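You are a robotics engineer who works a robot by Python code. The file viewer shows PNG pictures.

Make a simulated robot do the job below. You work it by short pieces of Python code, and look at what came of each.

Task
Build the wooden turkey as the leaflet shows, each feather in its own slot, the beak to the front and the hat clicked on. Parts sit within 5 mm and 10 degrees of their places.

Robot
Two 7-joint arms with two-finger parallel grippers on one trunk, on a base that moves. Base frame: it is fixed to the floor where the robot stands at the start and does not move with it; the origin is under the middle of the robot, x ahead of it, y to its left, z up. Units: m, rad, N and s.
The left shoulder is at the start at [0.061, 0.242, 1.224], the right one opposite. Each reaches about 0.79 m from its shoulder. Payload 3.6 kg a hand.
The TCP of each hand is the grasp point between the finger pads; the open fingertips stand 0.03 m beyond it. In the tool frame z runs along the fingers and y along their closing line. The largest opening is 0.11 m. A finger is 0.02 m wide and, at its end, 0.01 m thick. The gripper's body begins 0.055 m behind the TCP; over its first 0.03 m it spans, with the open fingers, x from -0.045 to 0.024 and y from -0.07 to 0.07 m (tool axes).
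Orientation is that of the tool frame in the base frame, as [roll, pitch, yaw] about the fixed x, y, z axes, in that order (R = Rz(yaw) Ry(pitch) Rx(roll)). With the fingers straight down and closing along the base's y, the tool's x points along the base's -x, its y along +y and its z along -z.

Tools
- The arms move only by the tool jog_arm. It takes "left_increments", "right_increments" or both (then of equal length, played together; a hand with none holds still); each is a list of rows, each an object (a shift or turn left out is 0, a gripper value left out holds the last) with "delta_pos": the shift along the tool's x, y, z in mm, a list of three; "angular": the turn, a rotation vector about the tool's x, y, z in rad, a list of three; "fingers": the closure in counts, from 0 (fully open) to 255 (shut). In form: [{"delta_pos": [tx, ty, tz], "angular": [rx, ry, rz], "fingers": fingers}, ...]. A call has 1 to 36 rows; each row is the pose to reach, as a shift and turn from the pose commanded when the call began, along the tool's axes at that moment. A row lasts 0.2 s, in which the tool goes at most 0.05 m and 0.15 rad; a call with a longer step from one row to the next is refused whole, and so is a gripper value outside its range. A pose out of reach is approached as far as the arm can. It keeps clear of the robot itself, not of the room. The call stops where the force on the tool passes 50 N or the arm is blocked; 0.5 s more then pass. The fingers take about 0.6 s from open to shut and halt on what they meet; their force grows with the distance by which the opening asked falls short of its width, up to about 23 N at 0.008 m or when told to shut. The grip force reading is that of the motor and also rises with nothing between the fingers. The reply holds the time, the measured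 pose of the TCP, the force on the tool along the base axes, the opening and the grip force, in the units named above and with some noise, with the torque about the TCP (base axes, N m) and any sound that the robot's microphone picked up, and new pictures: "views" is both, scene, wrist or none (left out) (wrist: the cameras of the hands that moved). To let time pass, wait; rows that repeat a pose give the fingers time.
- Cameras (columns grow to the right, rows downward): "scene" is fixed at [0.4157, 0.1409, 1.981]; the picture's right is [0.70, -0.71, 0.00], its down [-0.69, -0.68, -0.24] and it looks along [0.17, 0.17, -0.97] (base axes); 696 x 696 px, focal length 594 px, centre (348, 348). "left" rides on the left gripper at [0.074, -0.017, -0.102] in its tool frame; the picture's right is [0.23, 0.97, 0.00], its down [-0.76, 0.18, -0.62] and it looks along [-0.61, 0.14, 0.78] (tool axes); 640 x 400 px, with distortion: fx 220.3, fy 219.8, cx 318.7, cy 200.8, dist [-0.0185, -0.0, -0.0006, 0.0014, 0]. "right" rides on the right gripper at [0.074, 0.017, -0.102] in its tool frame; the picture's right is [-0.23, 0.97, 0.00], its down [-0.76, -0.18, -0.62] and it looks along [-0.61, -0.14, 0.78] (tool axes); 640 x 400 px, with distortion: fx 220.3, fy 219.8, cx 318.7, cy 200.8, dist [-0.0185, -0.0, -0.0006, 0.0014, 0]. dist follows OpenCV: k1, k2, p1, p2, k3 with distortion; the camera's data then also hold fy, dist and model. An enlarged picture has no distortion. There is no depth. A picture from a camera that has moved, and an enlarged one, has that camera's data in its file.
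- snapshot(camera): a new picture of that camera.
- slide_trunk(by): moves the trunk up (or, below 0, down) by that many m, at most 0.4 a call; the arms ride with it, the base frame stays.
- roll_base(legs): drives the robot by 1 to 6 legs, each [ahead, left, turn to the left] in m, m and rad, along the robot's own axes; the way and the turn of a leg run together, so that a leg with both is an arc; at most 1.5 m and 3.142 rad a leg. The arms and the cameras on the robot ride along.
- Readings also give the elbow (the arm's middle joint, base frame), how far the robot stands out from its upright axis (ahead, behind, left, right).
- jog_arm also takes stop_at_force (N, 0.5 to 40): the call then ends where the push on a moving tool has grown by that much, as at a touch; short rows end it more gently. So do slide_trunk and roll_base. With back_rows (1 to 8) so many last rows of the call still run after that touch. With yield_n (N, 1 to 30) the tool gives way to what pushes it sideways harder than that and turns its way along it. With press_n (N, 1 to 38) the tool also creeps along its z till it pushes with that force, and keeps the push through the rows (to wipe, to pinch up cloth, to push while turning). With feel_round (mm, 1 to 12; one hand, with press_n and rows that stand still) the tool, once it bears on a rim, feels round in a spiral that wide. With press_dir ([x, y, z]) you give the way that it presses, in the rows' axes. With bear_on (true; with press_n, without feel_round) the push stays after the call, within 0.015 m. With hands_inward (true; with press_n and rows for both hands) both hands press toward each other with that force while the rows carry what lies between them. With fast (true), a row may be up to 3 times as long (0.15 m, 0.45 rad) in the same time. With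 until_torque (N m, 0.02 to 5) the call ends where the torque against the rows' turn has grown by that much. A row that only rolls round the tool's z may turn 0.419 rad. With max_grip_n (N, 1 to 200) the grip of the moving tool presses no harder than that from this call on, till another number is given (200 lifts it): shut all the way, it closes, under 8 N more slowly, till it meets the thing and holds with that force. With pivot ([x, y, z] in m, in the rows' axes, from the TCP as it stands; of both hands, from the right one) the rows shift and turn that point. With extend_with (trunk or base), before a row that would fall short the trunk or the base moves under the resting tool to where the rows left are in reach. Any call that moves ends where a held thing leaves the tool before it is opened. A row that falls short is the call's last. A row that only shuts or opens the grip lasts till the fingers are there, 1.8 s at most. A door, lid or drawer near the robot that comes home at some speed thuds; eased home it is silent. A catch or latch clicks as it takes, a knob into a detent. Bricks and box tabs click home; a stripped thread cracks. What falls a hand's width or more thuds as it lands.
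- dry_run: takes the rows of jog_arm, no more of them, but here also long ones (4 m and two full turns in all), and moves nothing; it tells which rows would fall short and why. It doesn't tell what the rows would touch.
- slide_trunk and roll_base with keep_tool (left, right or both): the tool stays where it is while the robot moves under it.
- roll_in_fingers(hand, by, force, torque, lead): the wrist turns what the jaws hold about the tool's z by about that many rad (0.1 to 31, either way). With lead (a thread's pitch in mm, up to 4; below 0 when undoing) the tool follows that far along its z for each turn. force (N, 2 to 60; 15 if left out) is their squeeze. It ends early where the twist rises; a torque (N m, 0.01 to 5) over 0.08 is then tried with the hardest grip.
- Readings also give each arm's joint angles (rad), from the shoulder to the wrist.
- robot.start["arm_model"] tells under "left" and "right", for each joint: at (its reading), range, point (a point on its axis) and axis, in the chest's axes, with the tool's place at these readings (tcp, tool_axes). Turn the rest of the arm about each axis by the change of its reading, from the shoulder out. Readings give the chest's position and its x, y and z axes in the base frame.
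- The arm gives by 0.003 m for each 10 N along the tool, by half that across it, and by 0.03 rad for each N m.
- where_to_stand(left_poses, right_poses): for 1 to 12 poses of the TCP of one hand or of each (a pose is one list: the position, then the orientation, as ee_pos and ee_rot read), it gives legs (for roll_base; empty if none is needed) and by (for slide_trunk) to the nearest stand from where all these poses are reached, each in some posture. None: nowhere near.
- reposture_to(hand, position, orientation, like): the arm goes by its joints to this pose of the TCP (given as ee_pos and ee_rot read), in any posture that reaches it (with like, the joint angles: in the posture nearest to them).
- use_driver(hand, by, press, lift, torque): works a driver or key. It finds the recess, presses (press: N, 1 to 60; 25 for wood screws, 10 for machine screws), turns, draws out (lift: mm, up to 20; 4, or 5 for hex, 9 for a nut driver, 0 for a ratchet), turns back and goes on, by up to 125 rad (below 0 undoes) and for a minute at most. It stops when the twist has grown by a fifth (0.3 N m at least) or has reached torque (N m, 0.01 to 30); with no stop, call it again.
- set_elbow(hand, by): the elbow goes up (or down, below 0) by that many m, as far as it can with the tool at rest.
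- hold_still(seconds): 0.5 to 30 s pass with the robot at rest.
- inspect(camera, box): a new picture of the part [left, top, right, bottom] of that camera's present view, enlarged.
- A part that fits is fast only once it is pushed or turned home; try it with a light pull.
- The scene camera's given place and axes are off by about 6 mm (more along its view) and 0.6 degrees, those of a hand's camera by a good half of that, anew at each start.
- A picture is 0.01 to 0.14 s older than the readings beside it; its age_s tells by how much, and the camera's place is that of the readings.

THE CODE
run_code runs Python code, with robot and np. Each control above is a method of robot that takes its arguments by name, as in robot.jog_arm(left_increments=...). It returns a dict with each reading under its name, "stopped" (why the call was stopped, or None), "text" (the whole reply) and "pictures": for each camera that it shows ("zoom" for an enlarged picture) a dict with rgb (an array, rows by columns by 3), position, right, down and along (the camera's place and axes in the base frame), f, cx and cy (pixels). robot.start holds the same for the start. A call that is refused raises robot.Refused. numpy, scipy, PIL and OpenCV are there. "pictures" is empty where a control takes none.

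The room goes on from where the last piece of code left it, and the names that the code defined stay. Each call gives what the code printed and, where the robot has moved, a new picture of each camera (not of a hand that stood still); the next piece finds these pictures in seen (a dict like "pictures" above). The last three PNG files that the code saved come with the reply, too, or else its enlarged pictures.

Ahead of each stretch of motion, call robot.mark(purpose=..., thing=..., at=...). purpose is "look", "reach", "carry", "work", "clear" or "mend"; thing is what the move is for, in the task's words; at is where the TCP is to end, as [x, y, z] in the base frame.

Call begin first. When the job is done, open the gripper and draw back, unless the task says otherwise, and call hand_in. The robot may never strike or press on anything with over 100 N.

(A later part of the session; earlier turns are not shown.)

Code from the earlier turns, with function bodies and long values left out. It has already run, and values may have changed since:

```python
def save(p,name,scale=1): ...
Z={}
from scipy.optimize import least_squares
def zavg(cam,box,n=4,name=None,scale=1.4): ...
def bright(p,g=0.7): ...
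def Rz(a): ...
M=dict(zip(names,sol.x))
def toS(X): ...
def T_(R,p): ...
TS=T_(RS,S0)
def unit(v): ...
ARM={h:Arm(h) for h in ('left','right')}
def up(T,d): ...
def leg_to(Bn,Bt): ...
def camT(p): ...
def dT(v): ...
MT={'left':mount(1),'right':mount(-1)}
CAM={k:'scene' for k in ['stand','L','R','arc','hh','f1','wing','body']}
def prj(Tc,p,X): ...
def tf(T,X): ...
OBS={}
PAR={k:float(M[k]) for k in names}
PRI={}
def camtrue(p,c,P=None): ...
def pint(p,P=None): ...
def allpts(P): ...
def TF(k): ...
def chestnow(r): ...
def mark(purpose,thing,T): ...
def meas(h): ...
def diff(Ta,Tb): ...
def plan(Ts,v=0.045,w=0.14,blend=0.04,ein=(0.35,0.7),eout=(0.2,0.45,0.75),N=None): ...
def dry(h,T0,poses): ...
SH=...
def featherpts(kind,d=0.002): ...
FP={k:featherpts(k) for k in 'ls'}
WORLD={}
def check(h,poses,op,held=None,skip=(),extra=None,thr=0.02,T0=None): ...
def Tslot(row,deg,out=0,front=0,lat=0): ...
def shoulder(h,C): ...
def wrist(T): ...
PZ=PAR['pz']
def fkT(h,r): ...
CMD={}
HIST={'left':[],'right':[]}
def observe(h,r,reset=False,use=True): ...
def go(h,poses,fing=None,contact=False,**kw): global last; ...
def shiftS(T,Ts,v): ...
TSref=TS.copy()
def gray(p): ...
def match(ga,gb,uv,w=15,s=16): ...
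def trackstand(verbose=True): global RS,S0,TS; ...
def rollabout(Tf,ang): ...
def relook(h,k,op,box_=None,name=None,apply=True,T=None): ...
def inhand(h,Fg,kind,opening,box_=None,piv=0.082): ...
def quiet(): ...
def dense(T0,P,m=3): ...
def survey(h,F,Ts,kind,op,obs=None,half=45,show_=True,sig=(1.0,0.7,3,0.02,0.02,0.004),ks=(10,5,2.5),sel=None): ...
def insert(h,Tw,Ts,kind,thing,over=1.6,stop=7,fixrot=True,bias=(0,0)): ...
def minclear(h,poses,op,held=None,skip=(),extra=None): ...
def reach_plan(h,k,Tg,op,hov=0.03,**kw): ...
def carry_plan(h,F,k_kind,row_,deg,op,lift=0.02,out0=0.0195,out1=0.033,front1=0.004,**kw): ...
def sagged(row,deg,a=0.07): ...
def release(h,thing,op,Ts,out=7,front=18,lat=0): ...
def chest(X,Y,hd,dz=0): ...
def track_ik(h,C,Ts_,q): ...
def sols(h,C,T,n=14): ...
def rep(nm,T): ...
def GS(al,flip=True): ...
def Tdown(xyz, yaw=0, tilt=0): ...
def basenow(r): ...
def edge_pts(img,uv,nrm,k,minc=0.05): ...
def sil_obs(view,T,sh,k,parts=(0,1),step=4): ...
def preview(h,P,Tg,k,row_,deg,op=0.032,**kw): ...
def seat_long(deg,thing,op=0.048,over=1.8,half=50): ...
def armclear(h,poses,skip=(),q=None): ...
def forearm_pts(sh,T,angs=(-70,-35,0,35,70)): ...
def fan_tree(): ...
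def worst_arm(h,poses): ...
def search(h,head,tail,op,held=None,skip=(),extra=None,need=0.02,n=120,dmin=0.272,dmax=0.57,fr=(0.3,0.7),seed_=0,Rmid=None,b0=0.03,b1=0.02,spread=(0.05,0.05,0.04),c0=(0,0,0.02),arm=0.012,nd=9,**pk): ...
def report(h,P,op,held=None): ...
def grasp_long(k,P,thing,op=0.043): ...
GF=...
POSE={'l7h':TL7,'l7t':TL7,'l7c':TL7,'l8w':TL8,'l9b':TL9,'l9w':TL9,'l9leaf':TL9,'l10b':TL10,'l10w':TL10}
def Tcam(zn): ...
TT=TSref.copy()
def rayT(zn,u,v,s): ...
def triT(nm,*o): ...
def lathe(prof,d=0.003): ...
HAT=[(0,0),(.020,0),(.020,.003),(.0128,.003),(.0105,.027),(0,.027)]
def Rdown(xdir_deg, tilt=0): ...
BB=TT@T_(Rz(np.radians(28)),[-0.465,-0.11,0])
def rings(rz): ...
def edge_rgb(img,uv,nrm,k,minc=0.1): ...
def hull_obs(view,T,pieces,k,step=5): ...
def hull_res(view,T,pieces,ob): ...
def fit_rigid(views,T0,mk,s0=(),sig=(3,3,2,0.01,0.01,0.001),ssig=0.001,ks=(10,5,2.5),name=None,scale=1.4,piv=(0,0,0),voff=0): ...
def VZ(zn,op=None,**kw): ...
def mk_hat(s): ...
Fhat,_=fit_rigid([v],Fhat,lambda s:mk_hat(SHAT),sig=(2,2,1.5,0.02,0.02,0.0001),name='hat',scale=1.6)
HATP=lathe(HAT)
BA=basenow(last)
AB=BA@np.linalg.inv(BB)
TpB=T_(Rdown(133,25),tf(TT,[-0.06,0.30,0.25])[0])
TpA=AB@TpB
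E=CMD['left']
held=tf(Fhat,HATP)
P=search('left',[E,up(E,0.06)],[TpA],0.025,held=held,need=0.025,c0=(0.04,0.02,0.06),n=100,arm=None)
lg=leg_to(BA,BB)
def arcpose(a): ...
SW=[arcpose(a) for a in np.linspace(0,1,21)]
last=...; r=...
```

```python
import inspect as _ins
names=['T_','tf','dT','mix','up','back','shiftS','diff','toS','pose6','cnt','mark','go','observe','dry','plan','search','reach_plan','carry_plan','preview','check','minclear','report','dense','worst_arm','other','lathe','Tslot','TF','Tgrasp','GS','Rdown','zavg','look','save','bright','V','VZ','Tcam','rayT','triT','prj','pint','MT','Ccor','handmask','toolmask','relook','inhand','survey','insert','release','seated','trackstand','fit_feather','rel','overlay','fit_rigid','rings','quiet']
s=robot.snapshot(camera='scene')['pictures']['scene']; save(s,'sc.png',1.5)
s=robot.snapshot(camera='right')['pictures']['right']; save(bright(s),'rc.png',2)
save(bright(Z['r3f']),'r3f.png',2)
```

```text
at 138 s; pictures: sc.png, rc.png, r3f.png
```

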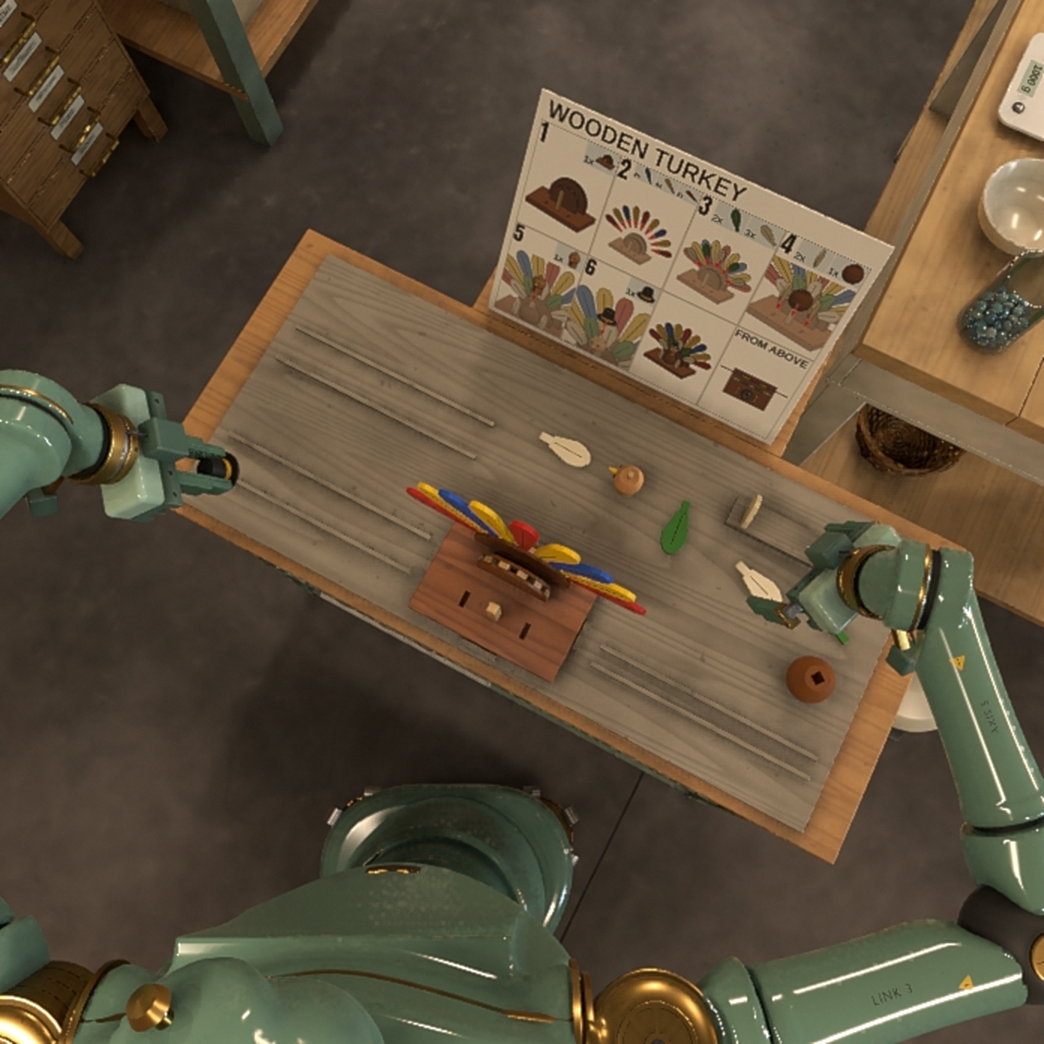

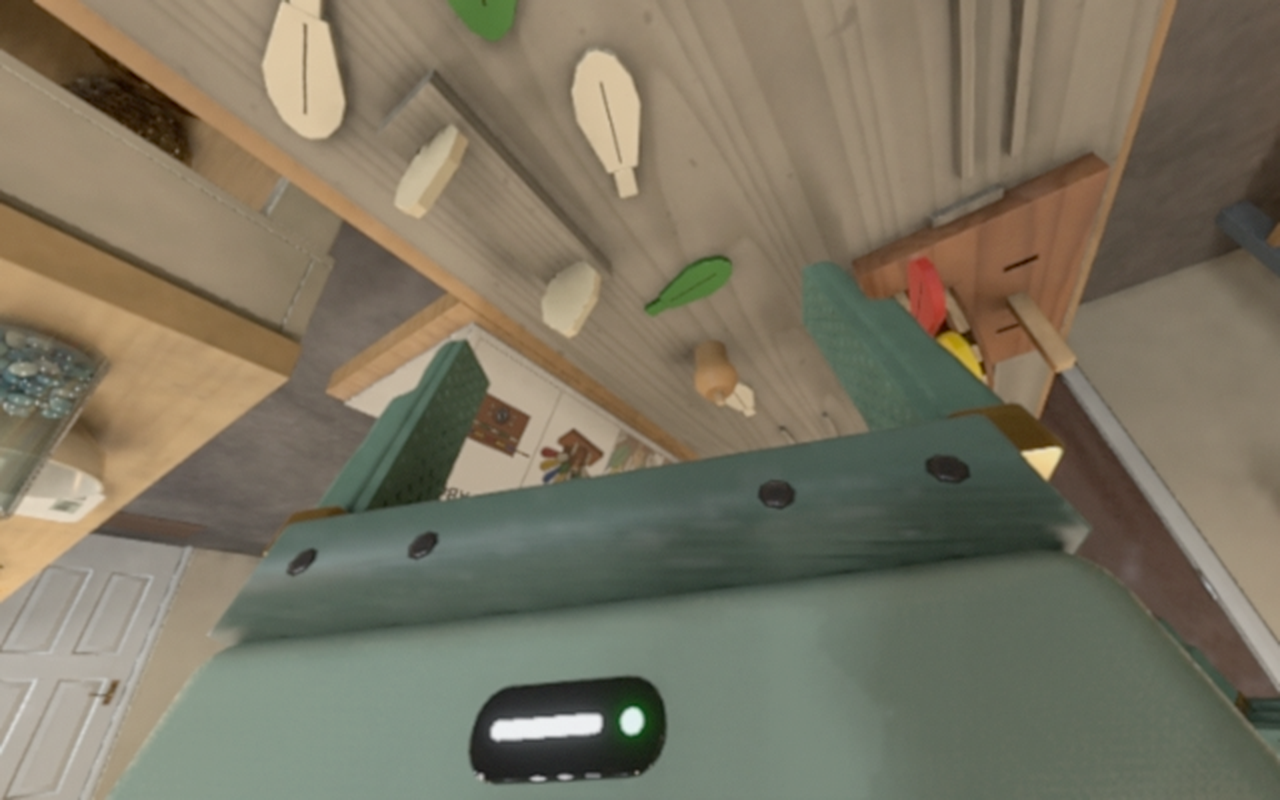

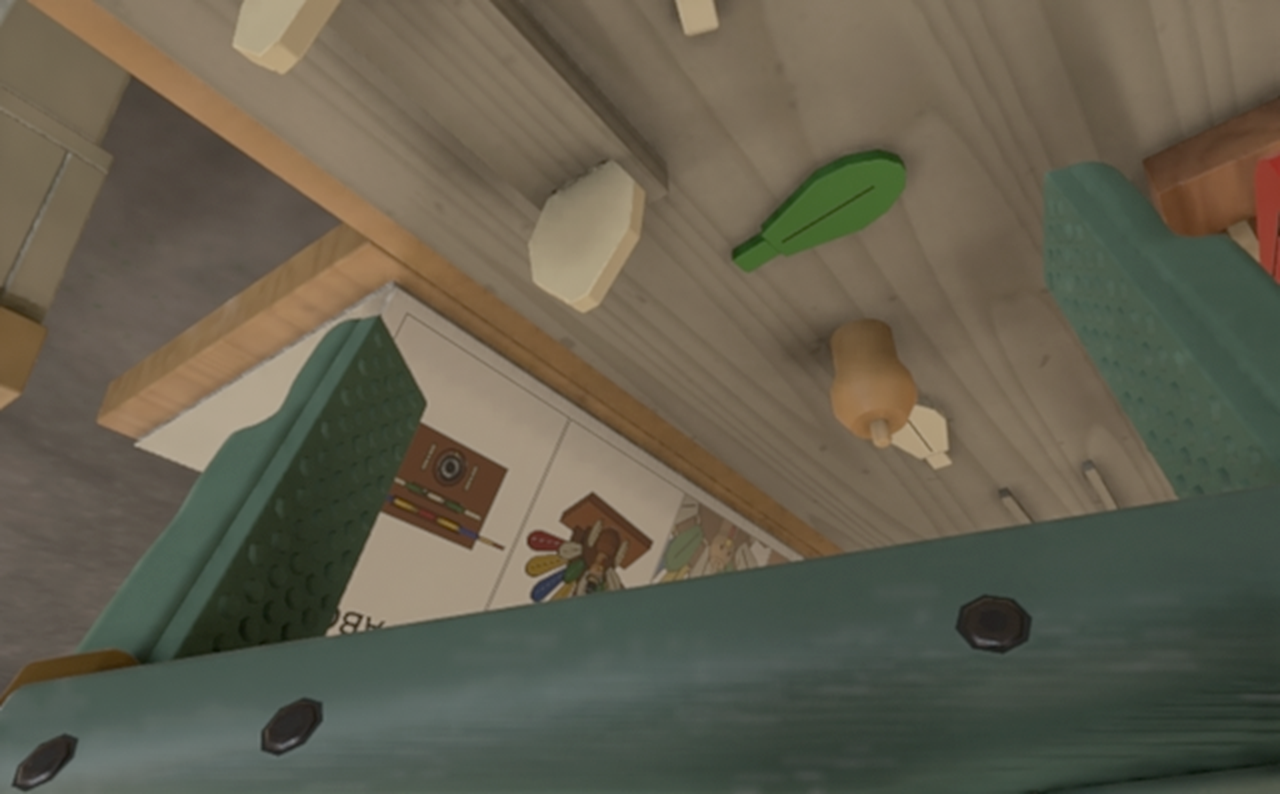

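```python
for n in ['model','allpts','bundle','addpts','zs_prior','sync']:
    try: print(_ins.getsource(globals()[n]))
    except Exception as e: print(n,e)
print(OBS[-3:]); print(M); print({k:(CAM.get(k),k in POSE) for k in Z})
save(bright(Z['r3s']),'r3s.png',2); save(bright(Z['r3w']),'r3w.png',2); save(bright(Z['r3c']),'r3c.png',2)
```

```text
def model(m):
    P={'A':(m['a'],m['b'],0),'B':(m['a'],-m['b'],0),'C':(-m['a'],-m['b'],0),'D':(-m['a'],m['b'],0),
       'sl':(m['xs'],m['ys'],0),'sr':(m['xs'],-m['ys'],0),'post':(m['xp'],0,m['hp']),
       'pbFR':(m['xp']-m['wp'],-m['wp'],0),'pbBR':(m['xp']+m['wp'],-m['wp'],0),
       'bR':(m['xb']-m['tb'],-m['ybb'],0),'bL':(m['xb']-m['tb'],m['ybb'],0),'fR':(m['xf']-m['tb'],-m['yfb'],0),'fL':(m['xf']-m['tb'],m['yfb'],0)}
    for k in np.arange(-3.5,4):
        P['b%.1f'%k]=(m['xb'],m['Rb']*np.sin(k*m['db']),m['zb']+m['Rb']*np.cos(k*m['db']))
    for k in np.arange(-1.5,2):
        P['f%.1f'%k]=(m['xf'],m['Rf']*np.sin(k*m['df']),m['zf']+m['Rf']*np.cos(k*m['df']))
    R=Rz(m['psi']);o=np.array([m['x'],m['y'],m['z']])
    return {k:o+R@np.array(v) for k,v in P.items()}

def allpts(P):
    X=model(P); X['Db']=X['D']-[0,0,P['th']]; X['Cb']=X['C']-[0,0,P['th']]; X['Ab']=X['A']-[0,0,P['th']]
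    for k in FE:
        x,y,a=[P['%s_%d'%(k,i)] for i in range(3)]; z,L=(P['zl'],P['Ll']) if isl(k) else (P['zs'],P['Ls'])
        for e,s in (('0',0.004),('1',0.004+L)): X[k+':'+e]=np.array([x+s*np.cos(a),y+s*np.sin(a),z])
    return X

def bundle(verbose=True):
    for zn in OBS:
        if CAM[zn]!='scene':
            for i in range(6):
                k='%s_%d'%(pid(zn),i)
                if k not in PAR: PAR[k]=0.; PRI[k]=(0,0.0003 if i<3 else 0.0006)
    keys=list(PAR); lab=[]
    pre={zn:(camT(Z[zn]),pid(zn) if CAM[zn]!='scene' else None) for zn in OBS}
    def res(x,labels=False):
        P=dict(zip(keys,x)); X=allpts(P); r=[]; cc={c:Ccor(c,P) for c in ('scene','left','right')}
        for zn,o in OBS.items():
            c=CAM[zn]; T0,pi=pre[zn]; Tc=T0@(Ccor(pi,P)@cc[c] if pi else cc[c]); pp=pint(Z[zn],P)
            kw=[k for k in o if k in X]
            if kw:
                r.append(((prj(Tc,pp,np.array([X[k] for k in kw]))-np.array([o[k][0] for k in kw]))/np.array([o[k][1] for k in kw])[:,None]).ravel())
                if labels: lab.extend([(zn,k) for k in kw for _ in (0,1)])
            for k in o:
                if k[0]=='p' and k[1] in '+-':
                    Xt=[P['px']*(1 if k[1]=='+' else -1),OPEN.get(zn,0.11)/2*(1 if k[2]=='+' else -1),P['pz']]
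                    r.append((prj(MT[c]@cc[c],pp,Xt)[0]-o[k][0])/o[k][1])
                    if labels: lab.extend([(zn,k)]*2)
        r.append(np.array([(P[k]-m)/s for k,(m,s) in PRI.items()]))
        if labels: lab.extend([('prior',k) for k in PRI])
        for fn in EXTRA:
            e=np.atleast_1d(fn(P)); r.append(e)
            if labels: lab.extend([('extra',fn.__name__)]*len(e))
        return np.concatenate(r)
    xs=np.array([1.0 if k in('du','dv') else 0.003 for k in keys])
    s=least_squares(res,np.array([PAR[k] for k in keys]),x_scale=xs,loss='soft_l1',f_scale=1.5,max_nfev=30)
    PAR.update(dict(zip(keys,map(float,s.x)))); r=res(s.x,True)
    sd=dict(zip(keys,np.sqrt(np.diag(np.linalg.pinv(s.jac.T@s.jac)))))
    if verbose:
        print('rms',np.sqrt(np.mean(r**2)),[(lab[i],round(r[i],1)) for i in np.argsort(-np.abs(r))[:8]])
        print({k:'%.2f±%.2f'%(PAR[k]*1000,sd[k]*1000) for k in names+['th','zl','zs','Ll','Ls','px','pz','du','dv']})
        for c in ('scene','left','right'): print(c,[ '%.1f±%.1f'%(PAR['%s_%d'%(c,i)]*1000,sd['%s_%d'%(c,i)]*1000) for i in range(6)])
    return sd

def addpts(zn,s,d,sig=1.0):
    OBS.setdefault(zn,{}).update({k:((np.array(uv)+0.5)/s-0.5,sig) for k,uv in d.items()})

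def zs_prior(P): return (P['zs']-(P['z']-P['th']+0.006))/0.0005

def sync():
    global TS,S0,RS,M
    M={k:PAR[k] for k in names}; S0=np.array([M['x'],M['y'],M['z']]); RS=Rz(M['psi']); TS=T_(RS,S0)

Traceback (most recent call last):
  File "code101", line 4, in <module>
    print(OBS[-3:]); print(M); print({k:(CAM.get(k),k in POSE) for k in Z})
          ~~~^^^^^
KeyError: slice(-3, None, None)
at 138 s; pictures: none, as the robot has not moved
```

```python
print({k:list(v) for k,v in OBS.items() if CAM[k]=='right'}); print({k:(CAM.get(k),k in POSE) for k in Z}); print({k:v for k,v in PRI.items() if k.startswith('right')})
save(bright(Z['r3s']),'r3s.png',2); save(bright(Z['r3w']),'r3w.png',2); save(bright(Z['r3c']),'r3c.png',2)
```

```text
{'rarc': ['f-1.5', 'f-0.5', 'f0.5', 'fR', 'bR', 'pbFR', 'pbBR', 'post', 'sr', 'A', 'b-0.5', 'b0.5', 'b1.5', 'b2.5'], 'rs': ['D', 'A', 'C', 'sl', 'sr'], 'r2': ['D', 'A', 'C', 'B', 'sl', 'sr', 'post', 'fL', 'bL', 'fR', 'bR', 'n1:1']}
{'s2': (None, False), 's3': (None, False), 's4': (None, False), 's56': (None, False), 's7': (None, False), 's8': (None, False), 'stand': ('scene', False), 'L': ('scene', False), 'R': ('scene', False), 'rs': ('right', False), 'ls': ('left', False), 'lf': ('left', False), 'arc': ('scene', False), 'rarc': ('right', False), 'hh': ('scene', False), 'f1': ('scene', False), 'wing': ('scene', False), 'body': ('scene', False), 'fing': ('left', False), 'fing2': ('left', False), 'grip': (None, False), 'r2': ('right', False), 'l2': ('left', False), 'l2s': ('left', False), 'l3': ('left', False), 'l3a': ('left', False), 'l3b': ('left', False), 'l3f': ('left', False), 'l3g': ('left', False), 'l4': ('left', False), 'l5a': ('left', False), 'l5b': ('left', False), 's5': ('scene', False), 'l6a': ('left', False), 'l6b':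 ('left', False), 'l7h': ('left', True), 'l7t': ('left', True), 'l7c': ('left', True), 'l8w': ('left', True), 'l9b': ('left', True), 'l9w': ('left', True), 'l9leaf': (None, True), 'l10b': ('left', True), 'l10w': ('left', True), 'l11h': ('left', True), 'l11c': ('left', True), 'l11w': ('left', True), 'l12h': ('left', True), 'r3a': ('right', True), 'r3w': ('right', True), 'r3s': ('right', True), 'r3f': ('right', True), 'r3c': ('right', True), 'l13': ('left', True)}
{'right_0': (0, 0.0022), 'right_1': (0, 0.0022), 'right_2': (0, 0.0022), 'right_3': (0, 0.0033000000000000004), 'right_4': (0, 0.0033000000000000004), 'right_5': (0, 0.0033000000000000004)}
at 138 s; pictures: r3s.png, r3w.png, r3c.png
```

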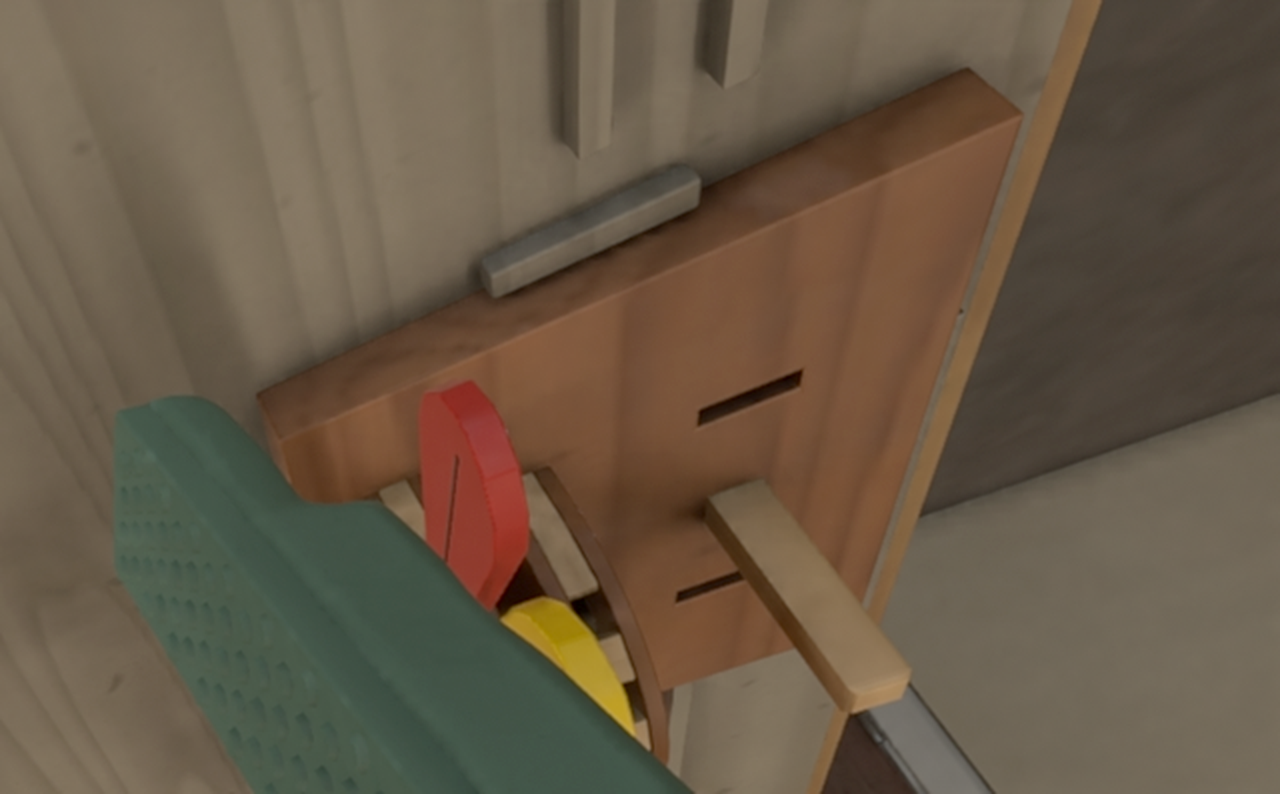

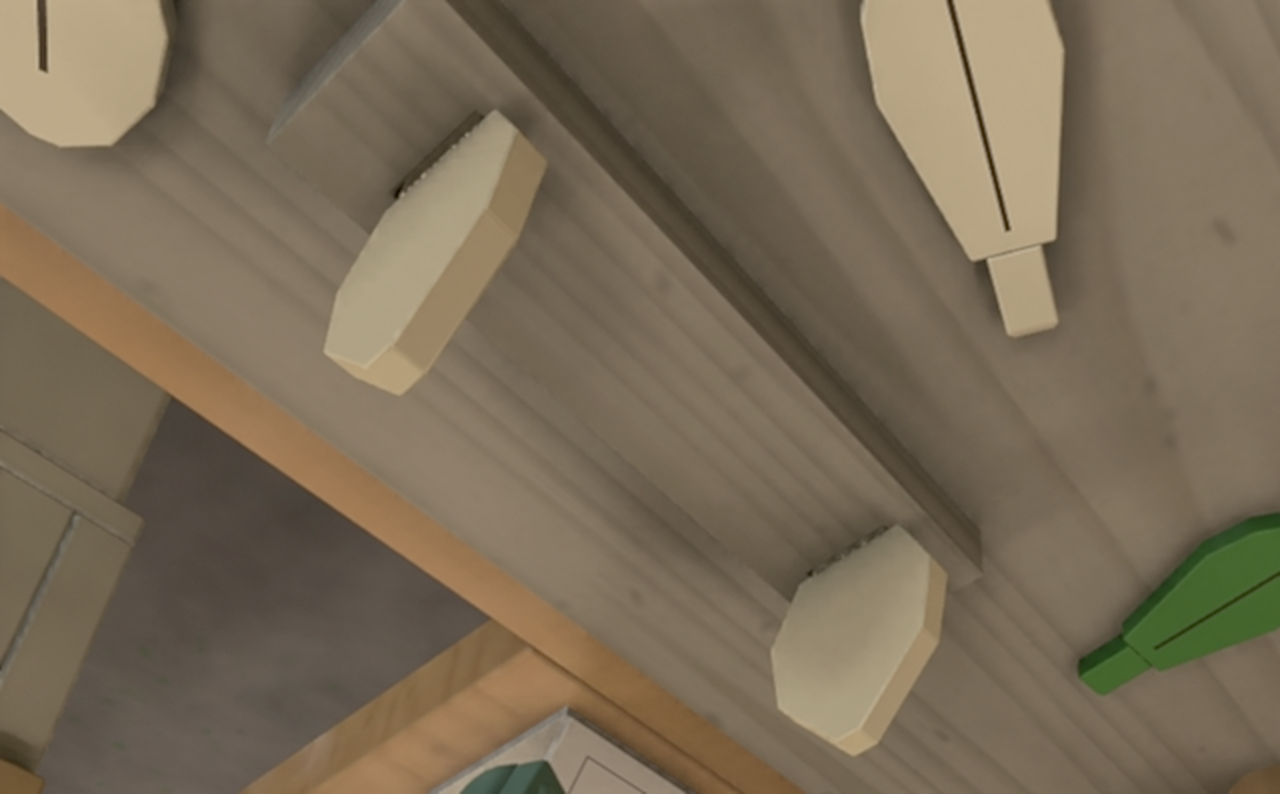

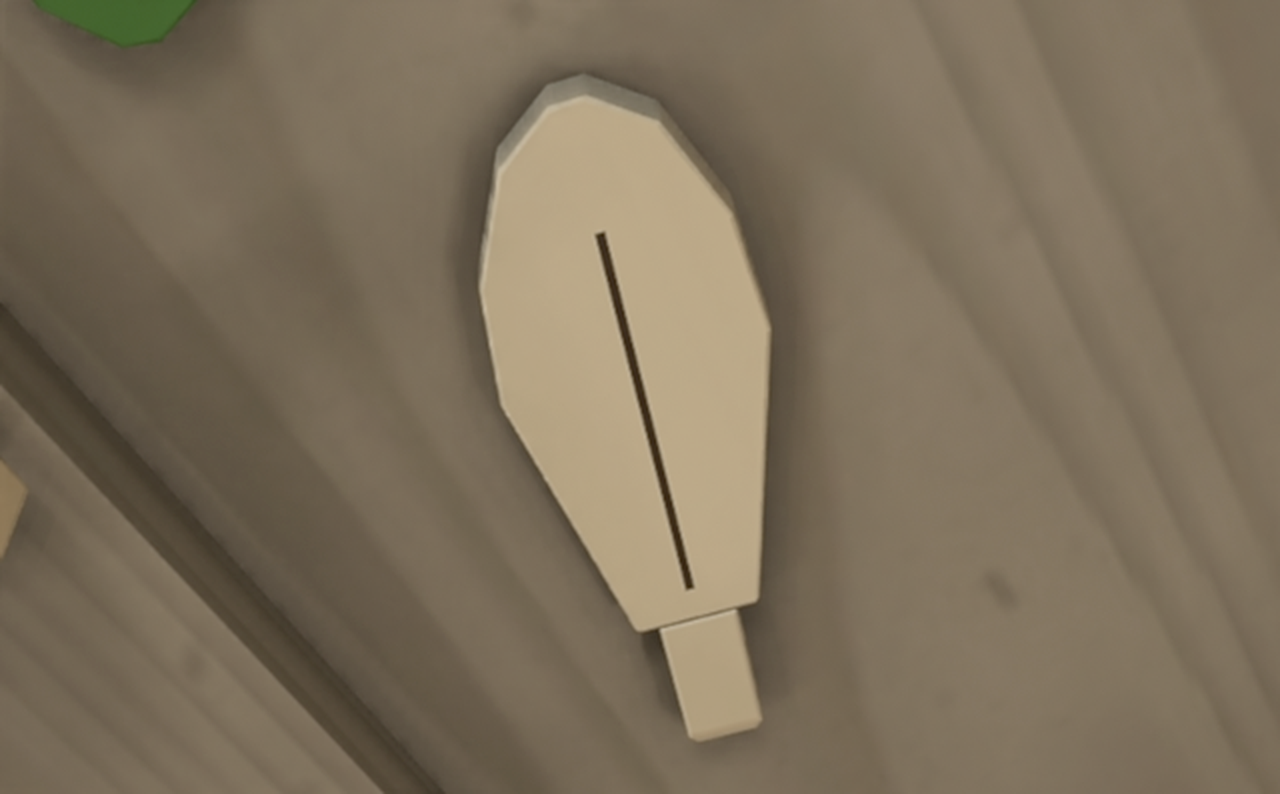

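```python
X0=allpts(PAR); X0['Bb']=X0['B']-[0,0,PAR['th']]
DS=TS@np.linalg.inv(TSref)
X1={k:(tf(DS,v)[0] if ':' not in k else v) for k,v in X0.items()}
s2=lambda uv:(np.array(uv,float)+0.5)/2-0.5
O3={'r3s':{'C':(1022,116),'Cb':(968,68),'B':(280,439),'Bb':(257,396),'sr':(750,397),'fR':(549,467)},
    'r3w':{'c2:0':(1007,230),'c3:1':(43,71),'g1:0':(1156,649)},
    'r3c':{'c2:0':(689,588),'c2:1':(600,233)},
    'r3f':{'g1:0':(782,241),'g1:1':(874,187)}}
FG={'r3f':{(1,-1):(380,316),(-1,-1):(426,403),(1,1):(1046,178),(-1,1):(1046,285)},'r3s':{(1,1):(116,412),(-1,1):(116,570)}}
def resR(x,lab=False):
    Cc=dT(x[:6]); r=[]; L=[]
    for j,zn in enumerate(['rarc','rs','r2']):
        D=dT(x[6:12]) if zn!='r2' else dT(x[12:18])
        for k,(uv,sg) in OBS[zn].items():
            r+=list((prj(camT(Z[zn])@D@Cc,pint(Z[zn]),X0[k])[0]-uv)/sg); L+=[(zn,k)]*2
    Tt=POSE['r3s']@dT(x[18:24])
    for zn,o in O3.items():
        for k,uv in o.items():
            r+=list((prj(Tt@MT['right']@Cc,pint(Z[zn]),X1[k])[0]-s2(uv))/(0.0004/0.25*Z[zn]['f']*0.6)); L+=[(zn,k)]*2
    for zn,o in FG.items():
        for (a,b),uv in o.items():
            r+=list((prj(MT['right']@Cc,pint(Z[zn]),[a*0.0095,b*(0.055+x[24]),PZ])[0]-s2(uv))/(0.0002/0.14*Z[zn]['f'])); L+=[(zn,a,b)]*2
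    r+=list(x[:6]/np.r_[[.0022]*3,[.0033]*3])+list(x[6:12]/np.r_[[.0004]*3,[.001]*3])+list(x[12:18]/np.r_[[.0004]*3,[.001]*3])+list(x[18:24]/np.r_[[.0006]*3,[.0015]*3])+[x[24]/0.0002]; L+=['pr']*25
    return (np.array(r),L) if lab else np.array(r)
s=least_squares(resR,np.zeros(25),x_scale=1e-3,loss='soft_l1',f_scale=1.5); r_,L_=resR(s.x,True)
print((s.x*1000).round(2)); print(np.sqrt(np.diag(np.linalg.inv(s.jac.T@s.jac)))[:6]*1000)
print([(L_[i],round(r_[i],1)) for i in range(len(r_)) if L_[i]!='pr' and (L_[i][0].startswith('r3') or abs(r_[i])>2)])
xR=s.x
print([PAR['right_%d'%i] for i in range(6)])
```

```text
[ 1.11  3.76  2.09  6.49  5.41 -1.13 -0.04 -0.19 -0.2   0.46 -0.06 -0.47 -0.19  0.04 -0.03  0.11 -0.24 -0.1   0.42  0.48  1.31 -3.6  -0.1   1.42  0.07]
[0.2261 0.2439 0.403  1.3565 1.1855 0.9659]
[(('r2', 'fL'), np.float64(-2.2)), (('r3s', 'C'), np.float64(1.1)), (('r3s', 'C'), np.float64(1.3)), (('r3s', 'Cb'), np.float64(-7.9)), (('r3s', 'Cb'), np.float64(-3.6)), (('r3s', 'B'), np.float64(2.8)), (('r3s', 'B'), np.float64(4.5)), (('r3s', 'Bb'), np.float64(-1.3)), (('r3s', 'Bb'), np.float64(-5.4)), (('r3s', 'sr'), np.float64(1.3)), (('r3s', 'sr'), np.float64(2.4)), (('r3s', 'fR'), np.float64(0.1)), (('r3s', 'fR'), np.float64(0.4)), (('r3w', 'c2:0'), np.float64(0.4)), (('r3w', 'c2:0'), np.float64(-0.2)), (('r3w', 'c3:1'), np.float64(0.9)), (('r3w', 'c3:1'), np.float64(0.1)), (('r3w', 'g1:0'), np.float64(-1.9)), (('r3w', 'g1:0'), np.float64(-0.9)), (('r3c', 'c2:0'), np.float64(0.2)), (('r3c', 'c2:0'), np.float64(-0.3)), (('r3c', 'c2:1'), np.float64(-0.0)), (('r3c', 'c2:1'), np.float64(0.1)), (('r3f', 'g1:0'), np.float64(-0.5)), (('r3f', 'g1:0'), np.float64(0.2)), (('r3f', 'g1:1'), np.float64(-1.3)), (('r3f', 'g1:1'), np.float64(-1.7)), (('r3f', 1, -1), np.float64(-0.3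)), (('r3f', 1, -1), np.float64(0.3)), (('r3f', -1, -1), np.float64(1.0)), (('r3f', -1, -1), np.float64(1.5)), (('r3f', 1, 1), np.float64(-0.2)), (('r3f', 1, 1), np.float64(-2.9)), (('r3f', -1, 1), np.float64(-0.6)), (('r3f', -1, 1), np.float64(-1.3)), (('r3s', 1, 1), np.float64(0.5)), (('r3s', 1, 1), np.float64(1.4)), (('r3s', -1, 1), np.float64(0.1)), (('r3s', -1, 1), np.float64(0.9))]
[0.0009800151390098701, 0.0029689692691302755, 0.0011151987002028785, 0.0045814173757286756, 0.004294417965310683, -0.0008663251821527339]
at 138 s; pictures: none, as the robot has not moved
```

```python
def resR(x,lab=False):
    Cc=dT(x[:6]); r=[]; L=[]
    for j,zn in enumerate(['rarc','rs','r2']):
        D=dT(x[6:12]) if zn!='r2' else dT(x[12:18])
        for k,(uv,sg) in OBS[zn].items():
            r+=list((prj(camT(Z[zn])@D@Cc,pint(Z[zn]),X0[k])[0]-uv)/sg); L+=[(zn,k)]*2
    Tt=POSE['r3s']@dT(x[18:24]); cs=rayT('r3s',0,0,1)
    for zn,o in O3.items():
        for k,uv in o.items():
            X=X1[k].copy()
            if k in('Cb','Bb'): X[2]+=x[25]
            if ':' in k: 
                d=unit(X-Tsc[:3,3]); X=X+d/d[2]*x[26]
            r+=list((prj(Tt@MT['right']@Cc,pint(Z[zn]),X)[0]-s2(uv))/(0.0004/0.25*Z[zn]['f']*(0.6 if ':' in k else 1.0))); L+=[(zn,k)]*2
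    for zn,o in FG.items():
        for (a,b),uv in o.items():
            r+=list((prj(MT['right']@Cc,pint(Z[zn]),[a*0.0095,b*(0.055+x[24]),PZ])[0]-s2(uv))/(0.0002/0.14*Z[zn]['f'])); L+=[(zn,a,b)]*2
    r+=list(x[:6]/np.r_[[.0022]*3,[.0033]*3])+list(x[6:12]/np.r_[[.0004]*3,[.001]*3])+list(x[12:18]/np.r_[[.0004]*3,[.001]*3])+list(x[18:24]/np.r_[[.0006]*3,[.0015]*3])+[x[24]/0.0002,x[25]/0.005,x[26]/0.002]; L+=['pr']*27
    return (np.array(r),L) if lab else np.array(r)
Tsc=camtrue(Z['stand'],'scene')
s=least_squares(resR,np.zeros(27),x_scale=1e-3,loss='soft_l1',f_scale=1.5); r_,L_=resR(s.x,True)
print((s.x*1000).round(2)); print((np.sqrt(np.diag(np.linalg.inv(s.jac.T@s.jac)))*1000).round(2))
print([(L_[i],float(round(r_[i],1))) for i in range(len(r_)) if L_[i]!='pr' and (L_[i][0].startswith('r3') or abs(r_[i])>2)])
xR=s.x
print(diff(CMD['right'],meas('right')),diff(CMD['right'],fkT('right',last)))
```

```text
[ 1.23  3.75  2.01  6.15  4.89 -1.67 -0.02 -0.16 -0.24  0.57  0.15 -0.26 -0.13  0.04 -0.07  0.19 -0.08  0.03 -0.34  1.53  0.6  -0.87 -0.39  0.9   0.1   3.13
  1.97]
[0.22 0.24 0.38 1.36 1.1  0.94 0.31 0.34 0.38 0.92 0.82 0.86 0.32 0.33 0.35 0.85 0.82 0.87 0.35 0.37 0.4  1.37 1.32 1.02 0.15 0.51 0.49]
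[(('r2', 'fL'), -2.2), (('r3s', 'C'), 0.3), (('r3s', 'C'), -0.7), (('r3s', 'Cb'), -0.1), (('r3s', 'Cb'), 0.4), (('r3s', 'B'), 0.5), (('r3s', 'B'), 1.2), (('r3s', 'Bb'), 0.3), (('r3s', 'Bb'), -0.5), (('r3s', 'sr'), 0.2), (('r3s', 'sr'), 0.4), (('r3s', 'fR'), -0.7), (('r3s', 'fR'), -0.9), (('r3w', 'c2:0'), 0.6), (('r3w', 'c2:0'), 0.2), (('r3w', 'c3:1'), 0.4), (('r3w', 'c3:1'), -0.4), (('r3w', 'g1:0'), -1.4), (('r3w', 'g1:0'), -0.2), (('r3c', 'c2:0'), 0.4), (('r3c', 'c2:0'), 0.1), (('r3c', 'c2:1'), -0.0), (('r3c', 'c2:1'), 0.2), (('r3f', 'g1:0'), 0.1), (('r3f', 'g1:0'), 0.9), (('r3f', 'g1:1'), -0.6), (('r3f', 'g1:1'), -0.9), (('r3f', 1, -1), -0.4), (('r3f', 1, -1), 0.1), (('r3f', -1, -1), 0.8), (('r3f', -1, -1), 1.2), (('r3f', 1, 1), -0.3), (('r3f', 1, 1), -2.9), (('r3f', -1, 1), -0.7), (('r3f', -1, 1), -1.4), (('r3s', 1, 1), 0.4), (('r3s', 1, 1), 1.4), (('r3s', -1, 1), 0.0), (('r3s', -1, 1), 0.9)]
[ 0.1 -0.1  0.6  0.  -0.2 -1.4] [ 0.1  0.8 -0.7  1.1 -1.5 -2.3]
at 138 s; pictures: none, as the robot has not moved
```

```python
for i in range(6): PAR['right_%d'%i]=float(xR[i])
P_=[(638,631),(759,601),(501,404),(769,327),(481,292),(732,213),(498,173),(658,121),(547,109),(587,96),(694,738),(761,721),(661,629),(737,610),(689,588),(600,233)]
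for zt in (-0.0139,-0.0119):
    Xs=[]
    for u,v in P_:
        o,d=rayT('r3c',u,v,2); Xs.append(o+d*(zt-o[2])/d[2])
    Xs=np.array(Xs); ex=unit(Xs[-1]-Xs[-2]); o=(Xs[0]+Xs[1])/2; ey=np.cross([0,0,1],ex)
    print(zt,'shoulder',(o*1000).round(1),np.degrees(np.arctan2(ex[1],ex[0])).round(1)); print((np.c_[(Xs-o)@ex,(Xs-o)@ey]*1000).round(2).tolist())
print((np.linalg.inv(TT)@TF('c2'))[:3,3]*1000)
print(GF.round(4), SH['l'])
save(bright(Z['l11c']),'a.png',2); save(bright(Z['l7c']),'b.png',2)
```

```text
-0.0139 shoulder [ 166.9 -251.9  -13.9] -110.7
[[0.07, 7.99], [-0.07, -7.99], [30.14, 16.24], [30.42, -15.74], [41.62, 14.65], [42.29, -14.13], [51.79, 9.21], [52.2, -8.45], [55.93, 2.48], [56.01, -1.86], [-16.21, 4.56], [-16.15, -4.79], [-0.43, 5.05], [-0.49, -5.0], [3.81, 0.27], [43.91, 0.27]]
-0.0119 shoulder [ 166.4 -252.9  -11.9] -110.7
[[0.07, 7.92], [-0.07, -7.92], [29.88, 16.1], [30.16, -15.61], [41.27, 14.53], [41.93, -14.01], [51.36, 9.13], [51.76, -8.38], [55.46, 2.45], [55.54, -1.85], [-16.07, 4.52], [-16.02, -4.75], [-0.43, 5.01], [-0.49, -4.96], [3.77, 0.27], [43.54, 0.27]]
[ 165.6805 -252.0617  -16.9   ]
[[ 1.     -0.     -0.      0.0903]
 [-0.     -1.      0.      0.    ]
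 [-0.      0.     -1.      0.0218]
 [ 0.      0.      0.      1.    ]] {'v': array([[0.    , 0.0078],
       [0.0724, 0.0173],
       [0.0844, 0.0156],
       [0.0947, 0.0094],
       [0.0986, 0.002 ]]), 't': np.float64(0.005691099679364107), 'tl': np.float64(0.016071771821531713), 'tw': np.float64(0.004962644097702485), 'tt': np.float64(0.005491099679364108)}
at 138 s; pictures: a.png, b.png
```

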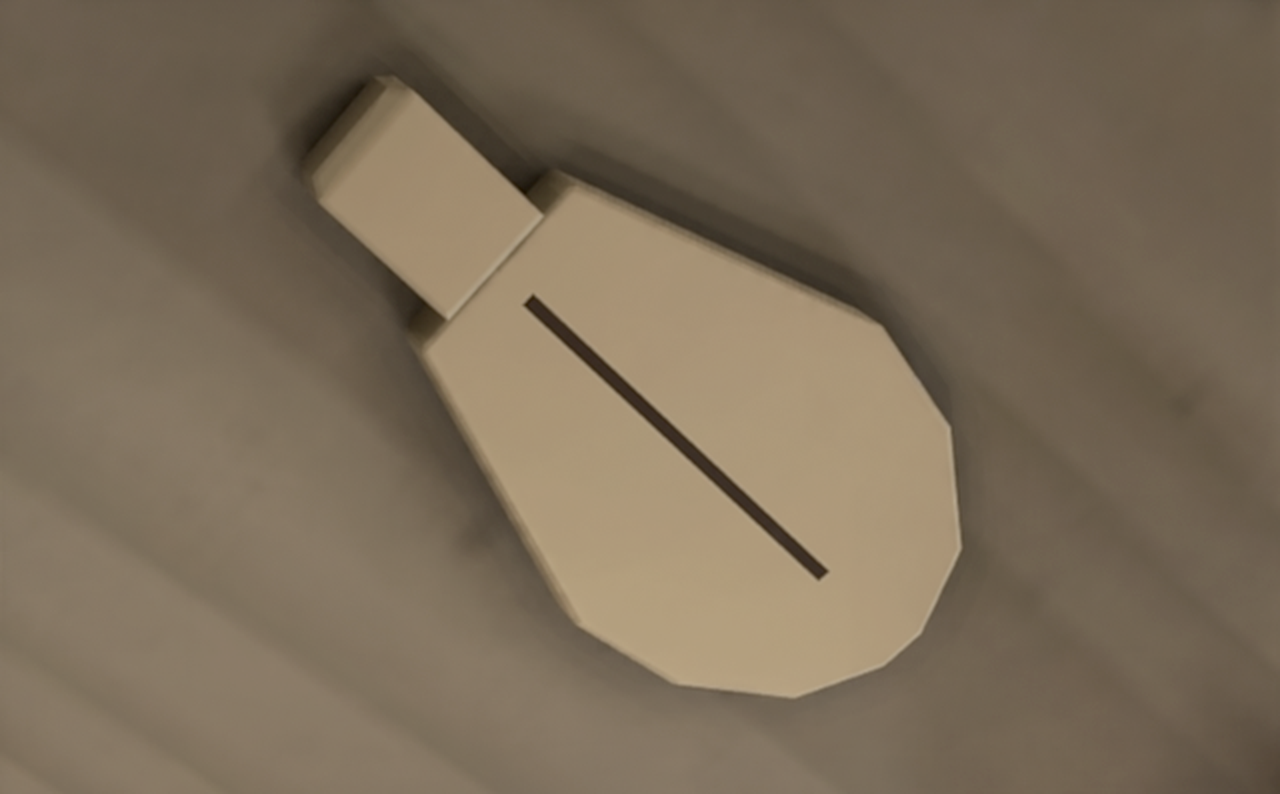

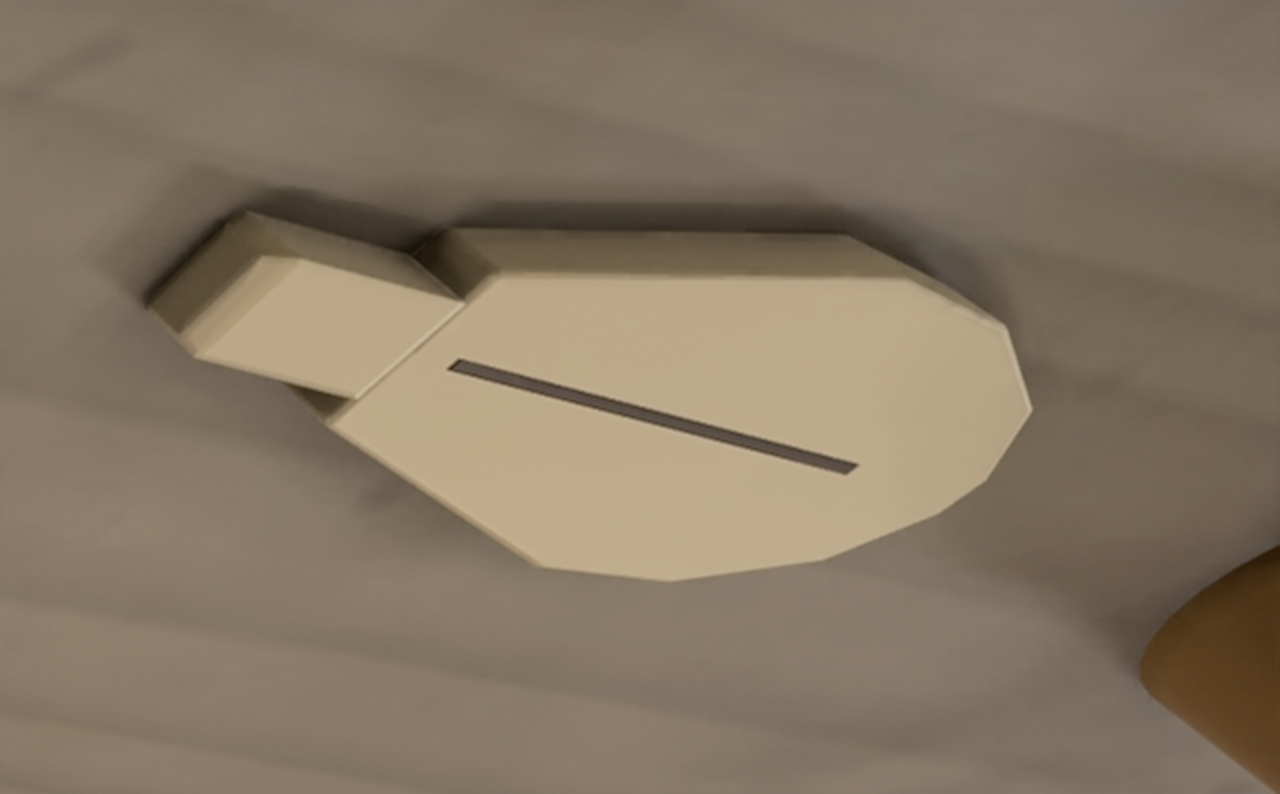

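```python
SH['s']={'v':np.array([[0,0.0079],[0.0301,0.0159],[0.0418,0.0143],[0.0518,0.0088],[0.0557,0.0021]]),'t':0.0057,'tl':0.0161,'tw':0.00497,'tt':0.0055}
PAR['Ls']=0.0399; FP['s']=featherpts('s')
for k in ['c1','c2','c3','g1','g2']: WORLD[k]=tf(TF(k),FP['s'])
Tf=relook('right','c2',0.11,name='a.png'); print(diff(TF('c2'),Tf), (np.linalg.inv(TT)@Tf)[:3,3]*1000)
Tg=Tf@GS(20); Th=up(Tg,0.005)
P=plan([CMD['right'],Th])
check('right',dense(CMD['right'],P,2),0.043,skip=['c2'],thr=0.02); dry('right',CMD['right'],P)
Q=preview('right',P,TF('c2')@GS(20),'c2','f',-60)
F=np.linalg.inv(GS(20))
w=WORLD.pop('c2'); check('right',dense(Tg,Q,2)+[Tslot('f',-60,o)@GS(20) for o in (0.01,0,-0.002)],0.032,held=tf(F,FP['s']),thr=0.013); WORLD['c2']=w
print((worst_arm('right',Q)*1000).round(0))
```

```text
fit d(mm,mrad) [ 0.07  1.19  1.63 -0.    0.18  1.18] sd [0.36 0.07 0.8  2.   2.02 1.65] n [0] mad [None]
[ 0.1  1.2  1.6 -0.   0.2  1.2] [ 166.7395 -252.5311  -15.2622]
clear(12 rows) 8:fing-holder 14 | 9:fing-holder 9,fing-table 13 | 10:fing-holder 9,fing-table 9 | 11:fing-holder 9,fing-table 6
dry 6 every row is in reach
search cost 0.479 [-0.079 -0.009 -0.013  0.519] L 0.277 wrist 0.233..0.449 cl 0.016
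[[0.152, -0.283, 0.024], [0.111, -0.262, 0.032], [0.064, -0.237, 0.035], [0.025, -0.211, 0.04], [0.0, -0.182, 0.047], [-0.009, -0.15, 0.057], [-0.01, -0.118, 0.068], [-0.009, -0.094, 0.072]]
dry 15 right hand would fall short: row 7, 8, 9, 10, 11, 12, 13, 14, 15 (row 7: joint 5 at its end (1 is at the shoulder); short by 0.013 m and 0.07 rad; another posture of the arm reaches the last pose; with extend_with the robot looks for a place from which the rows are in reach)
clear(35 rows) 0:fing-table 7,held-table 6 | 1:held-table 13 | 17:fing-in-72 12 | 18:fing-in-72 13 | 29:held-arcf 12 | 30:held-arcf 8 | 31:held-arcf 4 | 32:held-arcf 0 | 33:body-plate 10,held-arcf 0 | 34:body-plate 9,held-arcf 1
[ 67.  69.  80.  96. 114. 132. 145. 156. 168. 177. 183. 184. 177. 172. 164. 156.]
at 138 s; pictures: scene, a.png
```

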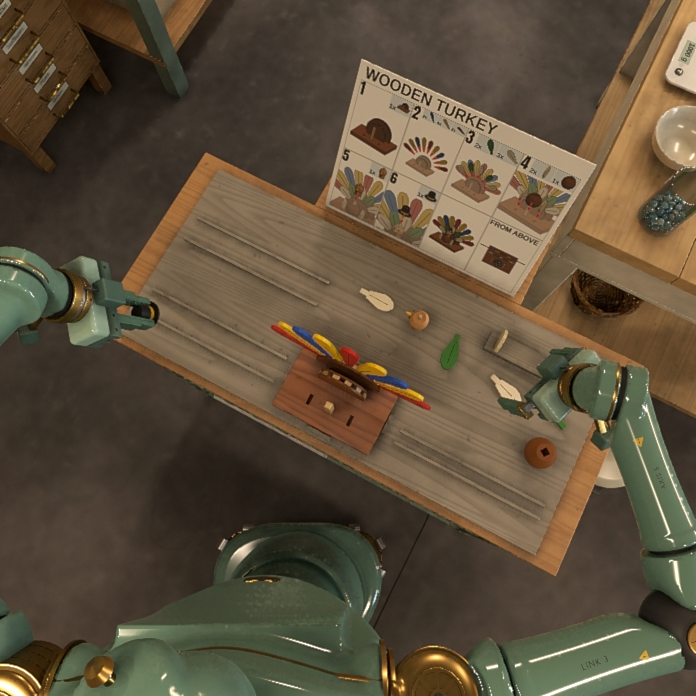

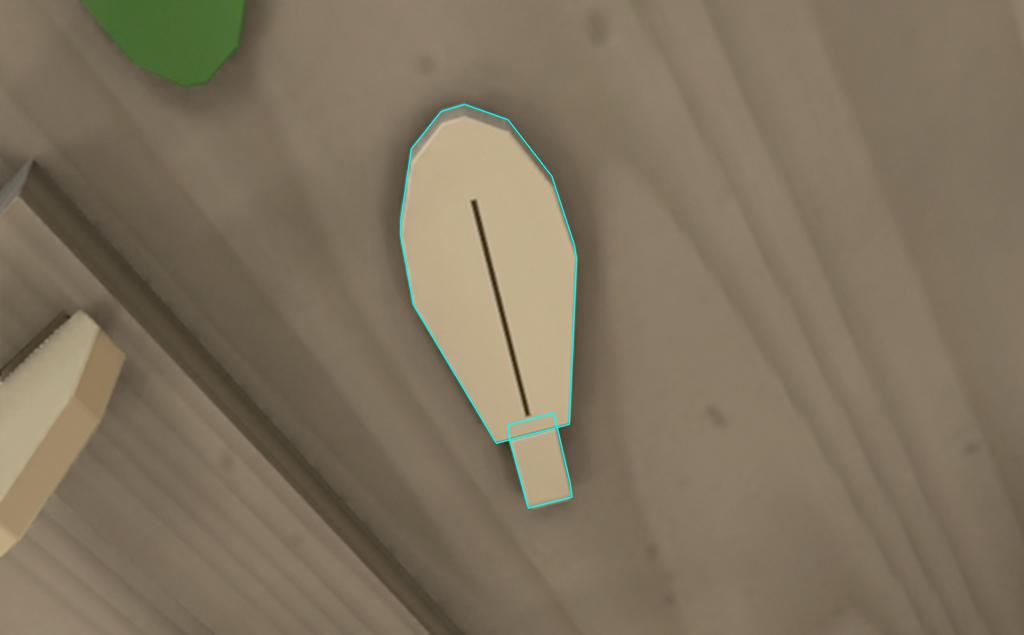

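```python
np.set_printoptions(linewidth=200,suppress=True)
A_=ARM['right']; print(A_.lo.round(2),A_.hi.round(2))
C=chestnow(last); q0=np.array(last['right_joint angles'])
w,qs=track_ik('right',C,P+Q,q0); print(w)
for T,q in list(zip(P+Q,qs))[::2]: print(toS(T[:3,3]).round(3),q.round(2),round(np.linalg.norm(wrist(T)-shoulder('right',C)),3), toS(tf(C,A_.fk(q)[1][3])[0]).round(2))
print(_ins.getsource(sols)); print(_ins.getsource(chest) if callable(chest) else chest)
print(toS(shoulder('right',C)))
for deg,al in [(-60,20),(60,20),(30,0),(-30,0),(0,0)]:
    T=Tslot('f',deg)@GS(al); print(deg,toS(wrist(T)).round(3),round(np.linalg.norm(wrist(T)-shoulder('right',C)),3))
```

```text
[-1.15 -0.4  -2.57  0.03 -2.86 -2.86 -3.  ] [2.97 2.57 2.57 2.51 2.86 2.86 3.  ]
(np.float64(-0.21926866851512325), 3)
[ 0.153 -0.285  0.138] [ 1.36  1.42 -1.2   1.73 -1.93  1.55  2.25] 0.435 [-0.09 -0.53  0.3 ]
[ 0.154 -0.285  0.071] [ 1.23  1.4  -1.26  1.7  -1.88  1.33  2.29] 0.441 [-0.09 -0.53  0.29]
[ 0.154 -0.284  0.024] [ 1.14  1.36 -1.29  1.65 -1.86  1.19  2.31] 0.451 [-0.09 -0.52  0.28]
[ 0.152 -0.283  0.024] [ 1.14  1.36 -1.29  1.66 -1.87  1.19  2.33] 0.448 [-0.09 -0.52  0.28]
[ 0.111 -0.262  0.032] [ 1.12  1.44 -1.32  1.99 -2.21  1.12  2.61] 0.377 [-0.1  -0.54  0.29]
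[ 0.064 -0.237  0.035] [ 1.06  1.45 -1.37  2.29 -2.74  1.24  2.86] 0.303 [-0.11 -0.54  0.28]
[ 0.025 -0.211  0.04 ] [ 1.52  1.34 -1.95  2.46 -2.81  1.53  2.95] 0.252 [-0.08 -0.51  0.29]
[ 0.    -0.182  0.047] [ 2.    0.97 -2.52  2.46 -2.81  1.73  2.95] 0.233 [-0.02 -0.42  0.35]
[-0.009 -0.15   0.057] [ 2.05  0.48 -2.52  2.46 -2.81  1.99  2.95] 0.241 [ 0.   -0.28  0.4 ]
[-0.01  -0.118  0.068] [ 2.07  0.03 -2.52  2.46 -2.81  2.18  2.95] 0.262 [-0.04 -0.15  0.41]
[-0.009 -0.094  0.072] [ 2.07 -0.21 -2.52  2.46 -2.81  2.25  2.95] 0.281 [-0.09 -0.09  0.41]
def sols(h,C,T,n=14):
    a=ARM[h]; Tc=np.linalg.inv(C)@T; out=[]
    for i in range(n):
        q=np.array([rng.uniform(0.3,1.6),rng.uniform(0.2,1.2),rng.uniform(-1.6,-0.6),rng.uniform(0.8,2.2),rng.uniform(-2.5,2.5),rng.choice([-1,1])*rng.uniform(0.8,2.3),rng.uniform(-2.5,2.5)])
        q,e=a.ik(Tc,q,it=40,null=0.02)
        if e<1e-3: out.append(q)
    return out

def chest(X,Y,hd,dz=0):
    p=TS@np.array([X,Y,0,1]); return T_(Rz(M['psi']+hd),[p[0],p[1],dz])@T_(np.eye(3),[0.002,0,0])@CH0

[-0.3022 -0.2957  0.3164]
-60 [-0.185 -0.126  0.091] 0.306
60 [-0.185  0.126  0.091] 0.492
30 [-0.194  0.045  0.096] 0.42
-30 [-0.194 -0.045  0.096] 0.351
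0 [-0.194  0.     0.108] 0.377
at 138 s; pictures: none, as the robot has not moved
```

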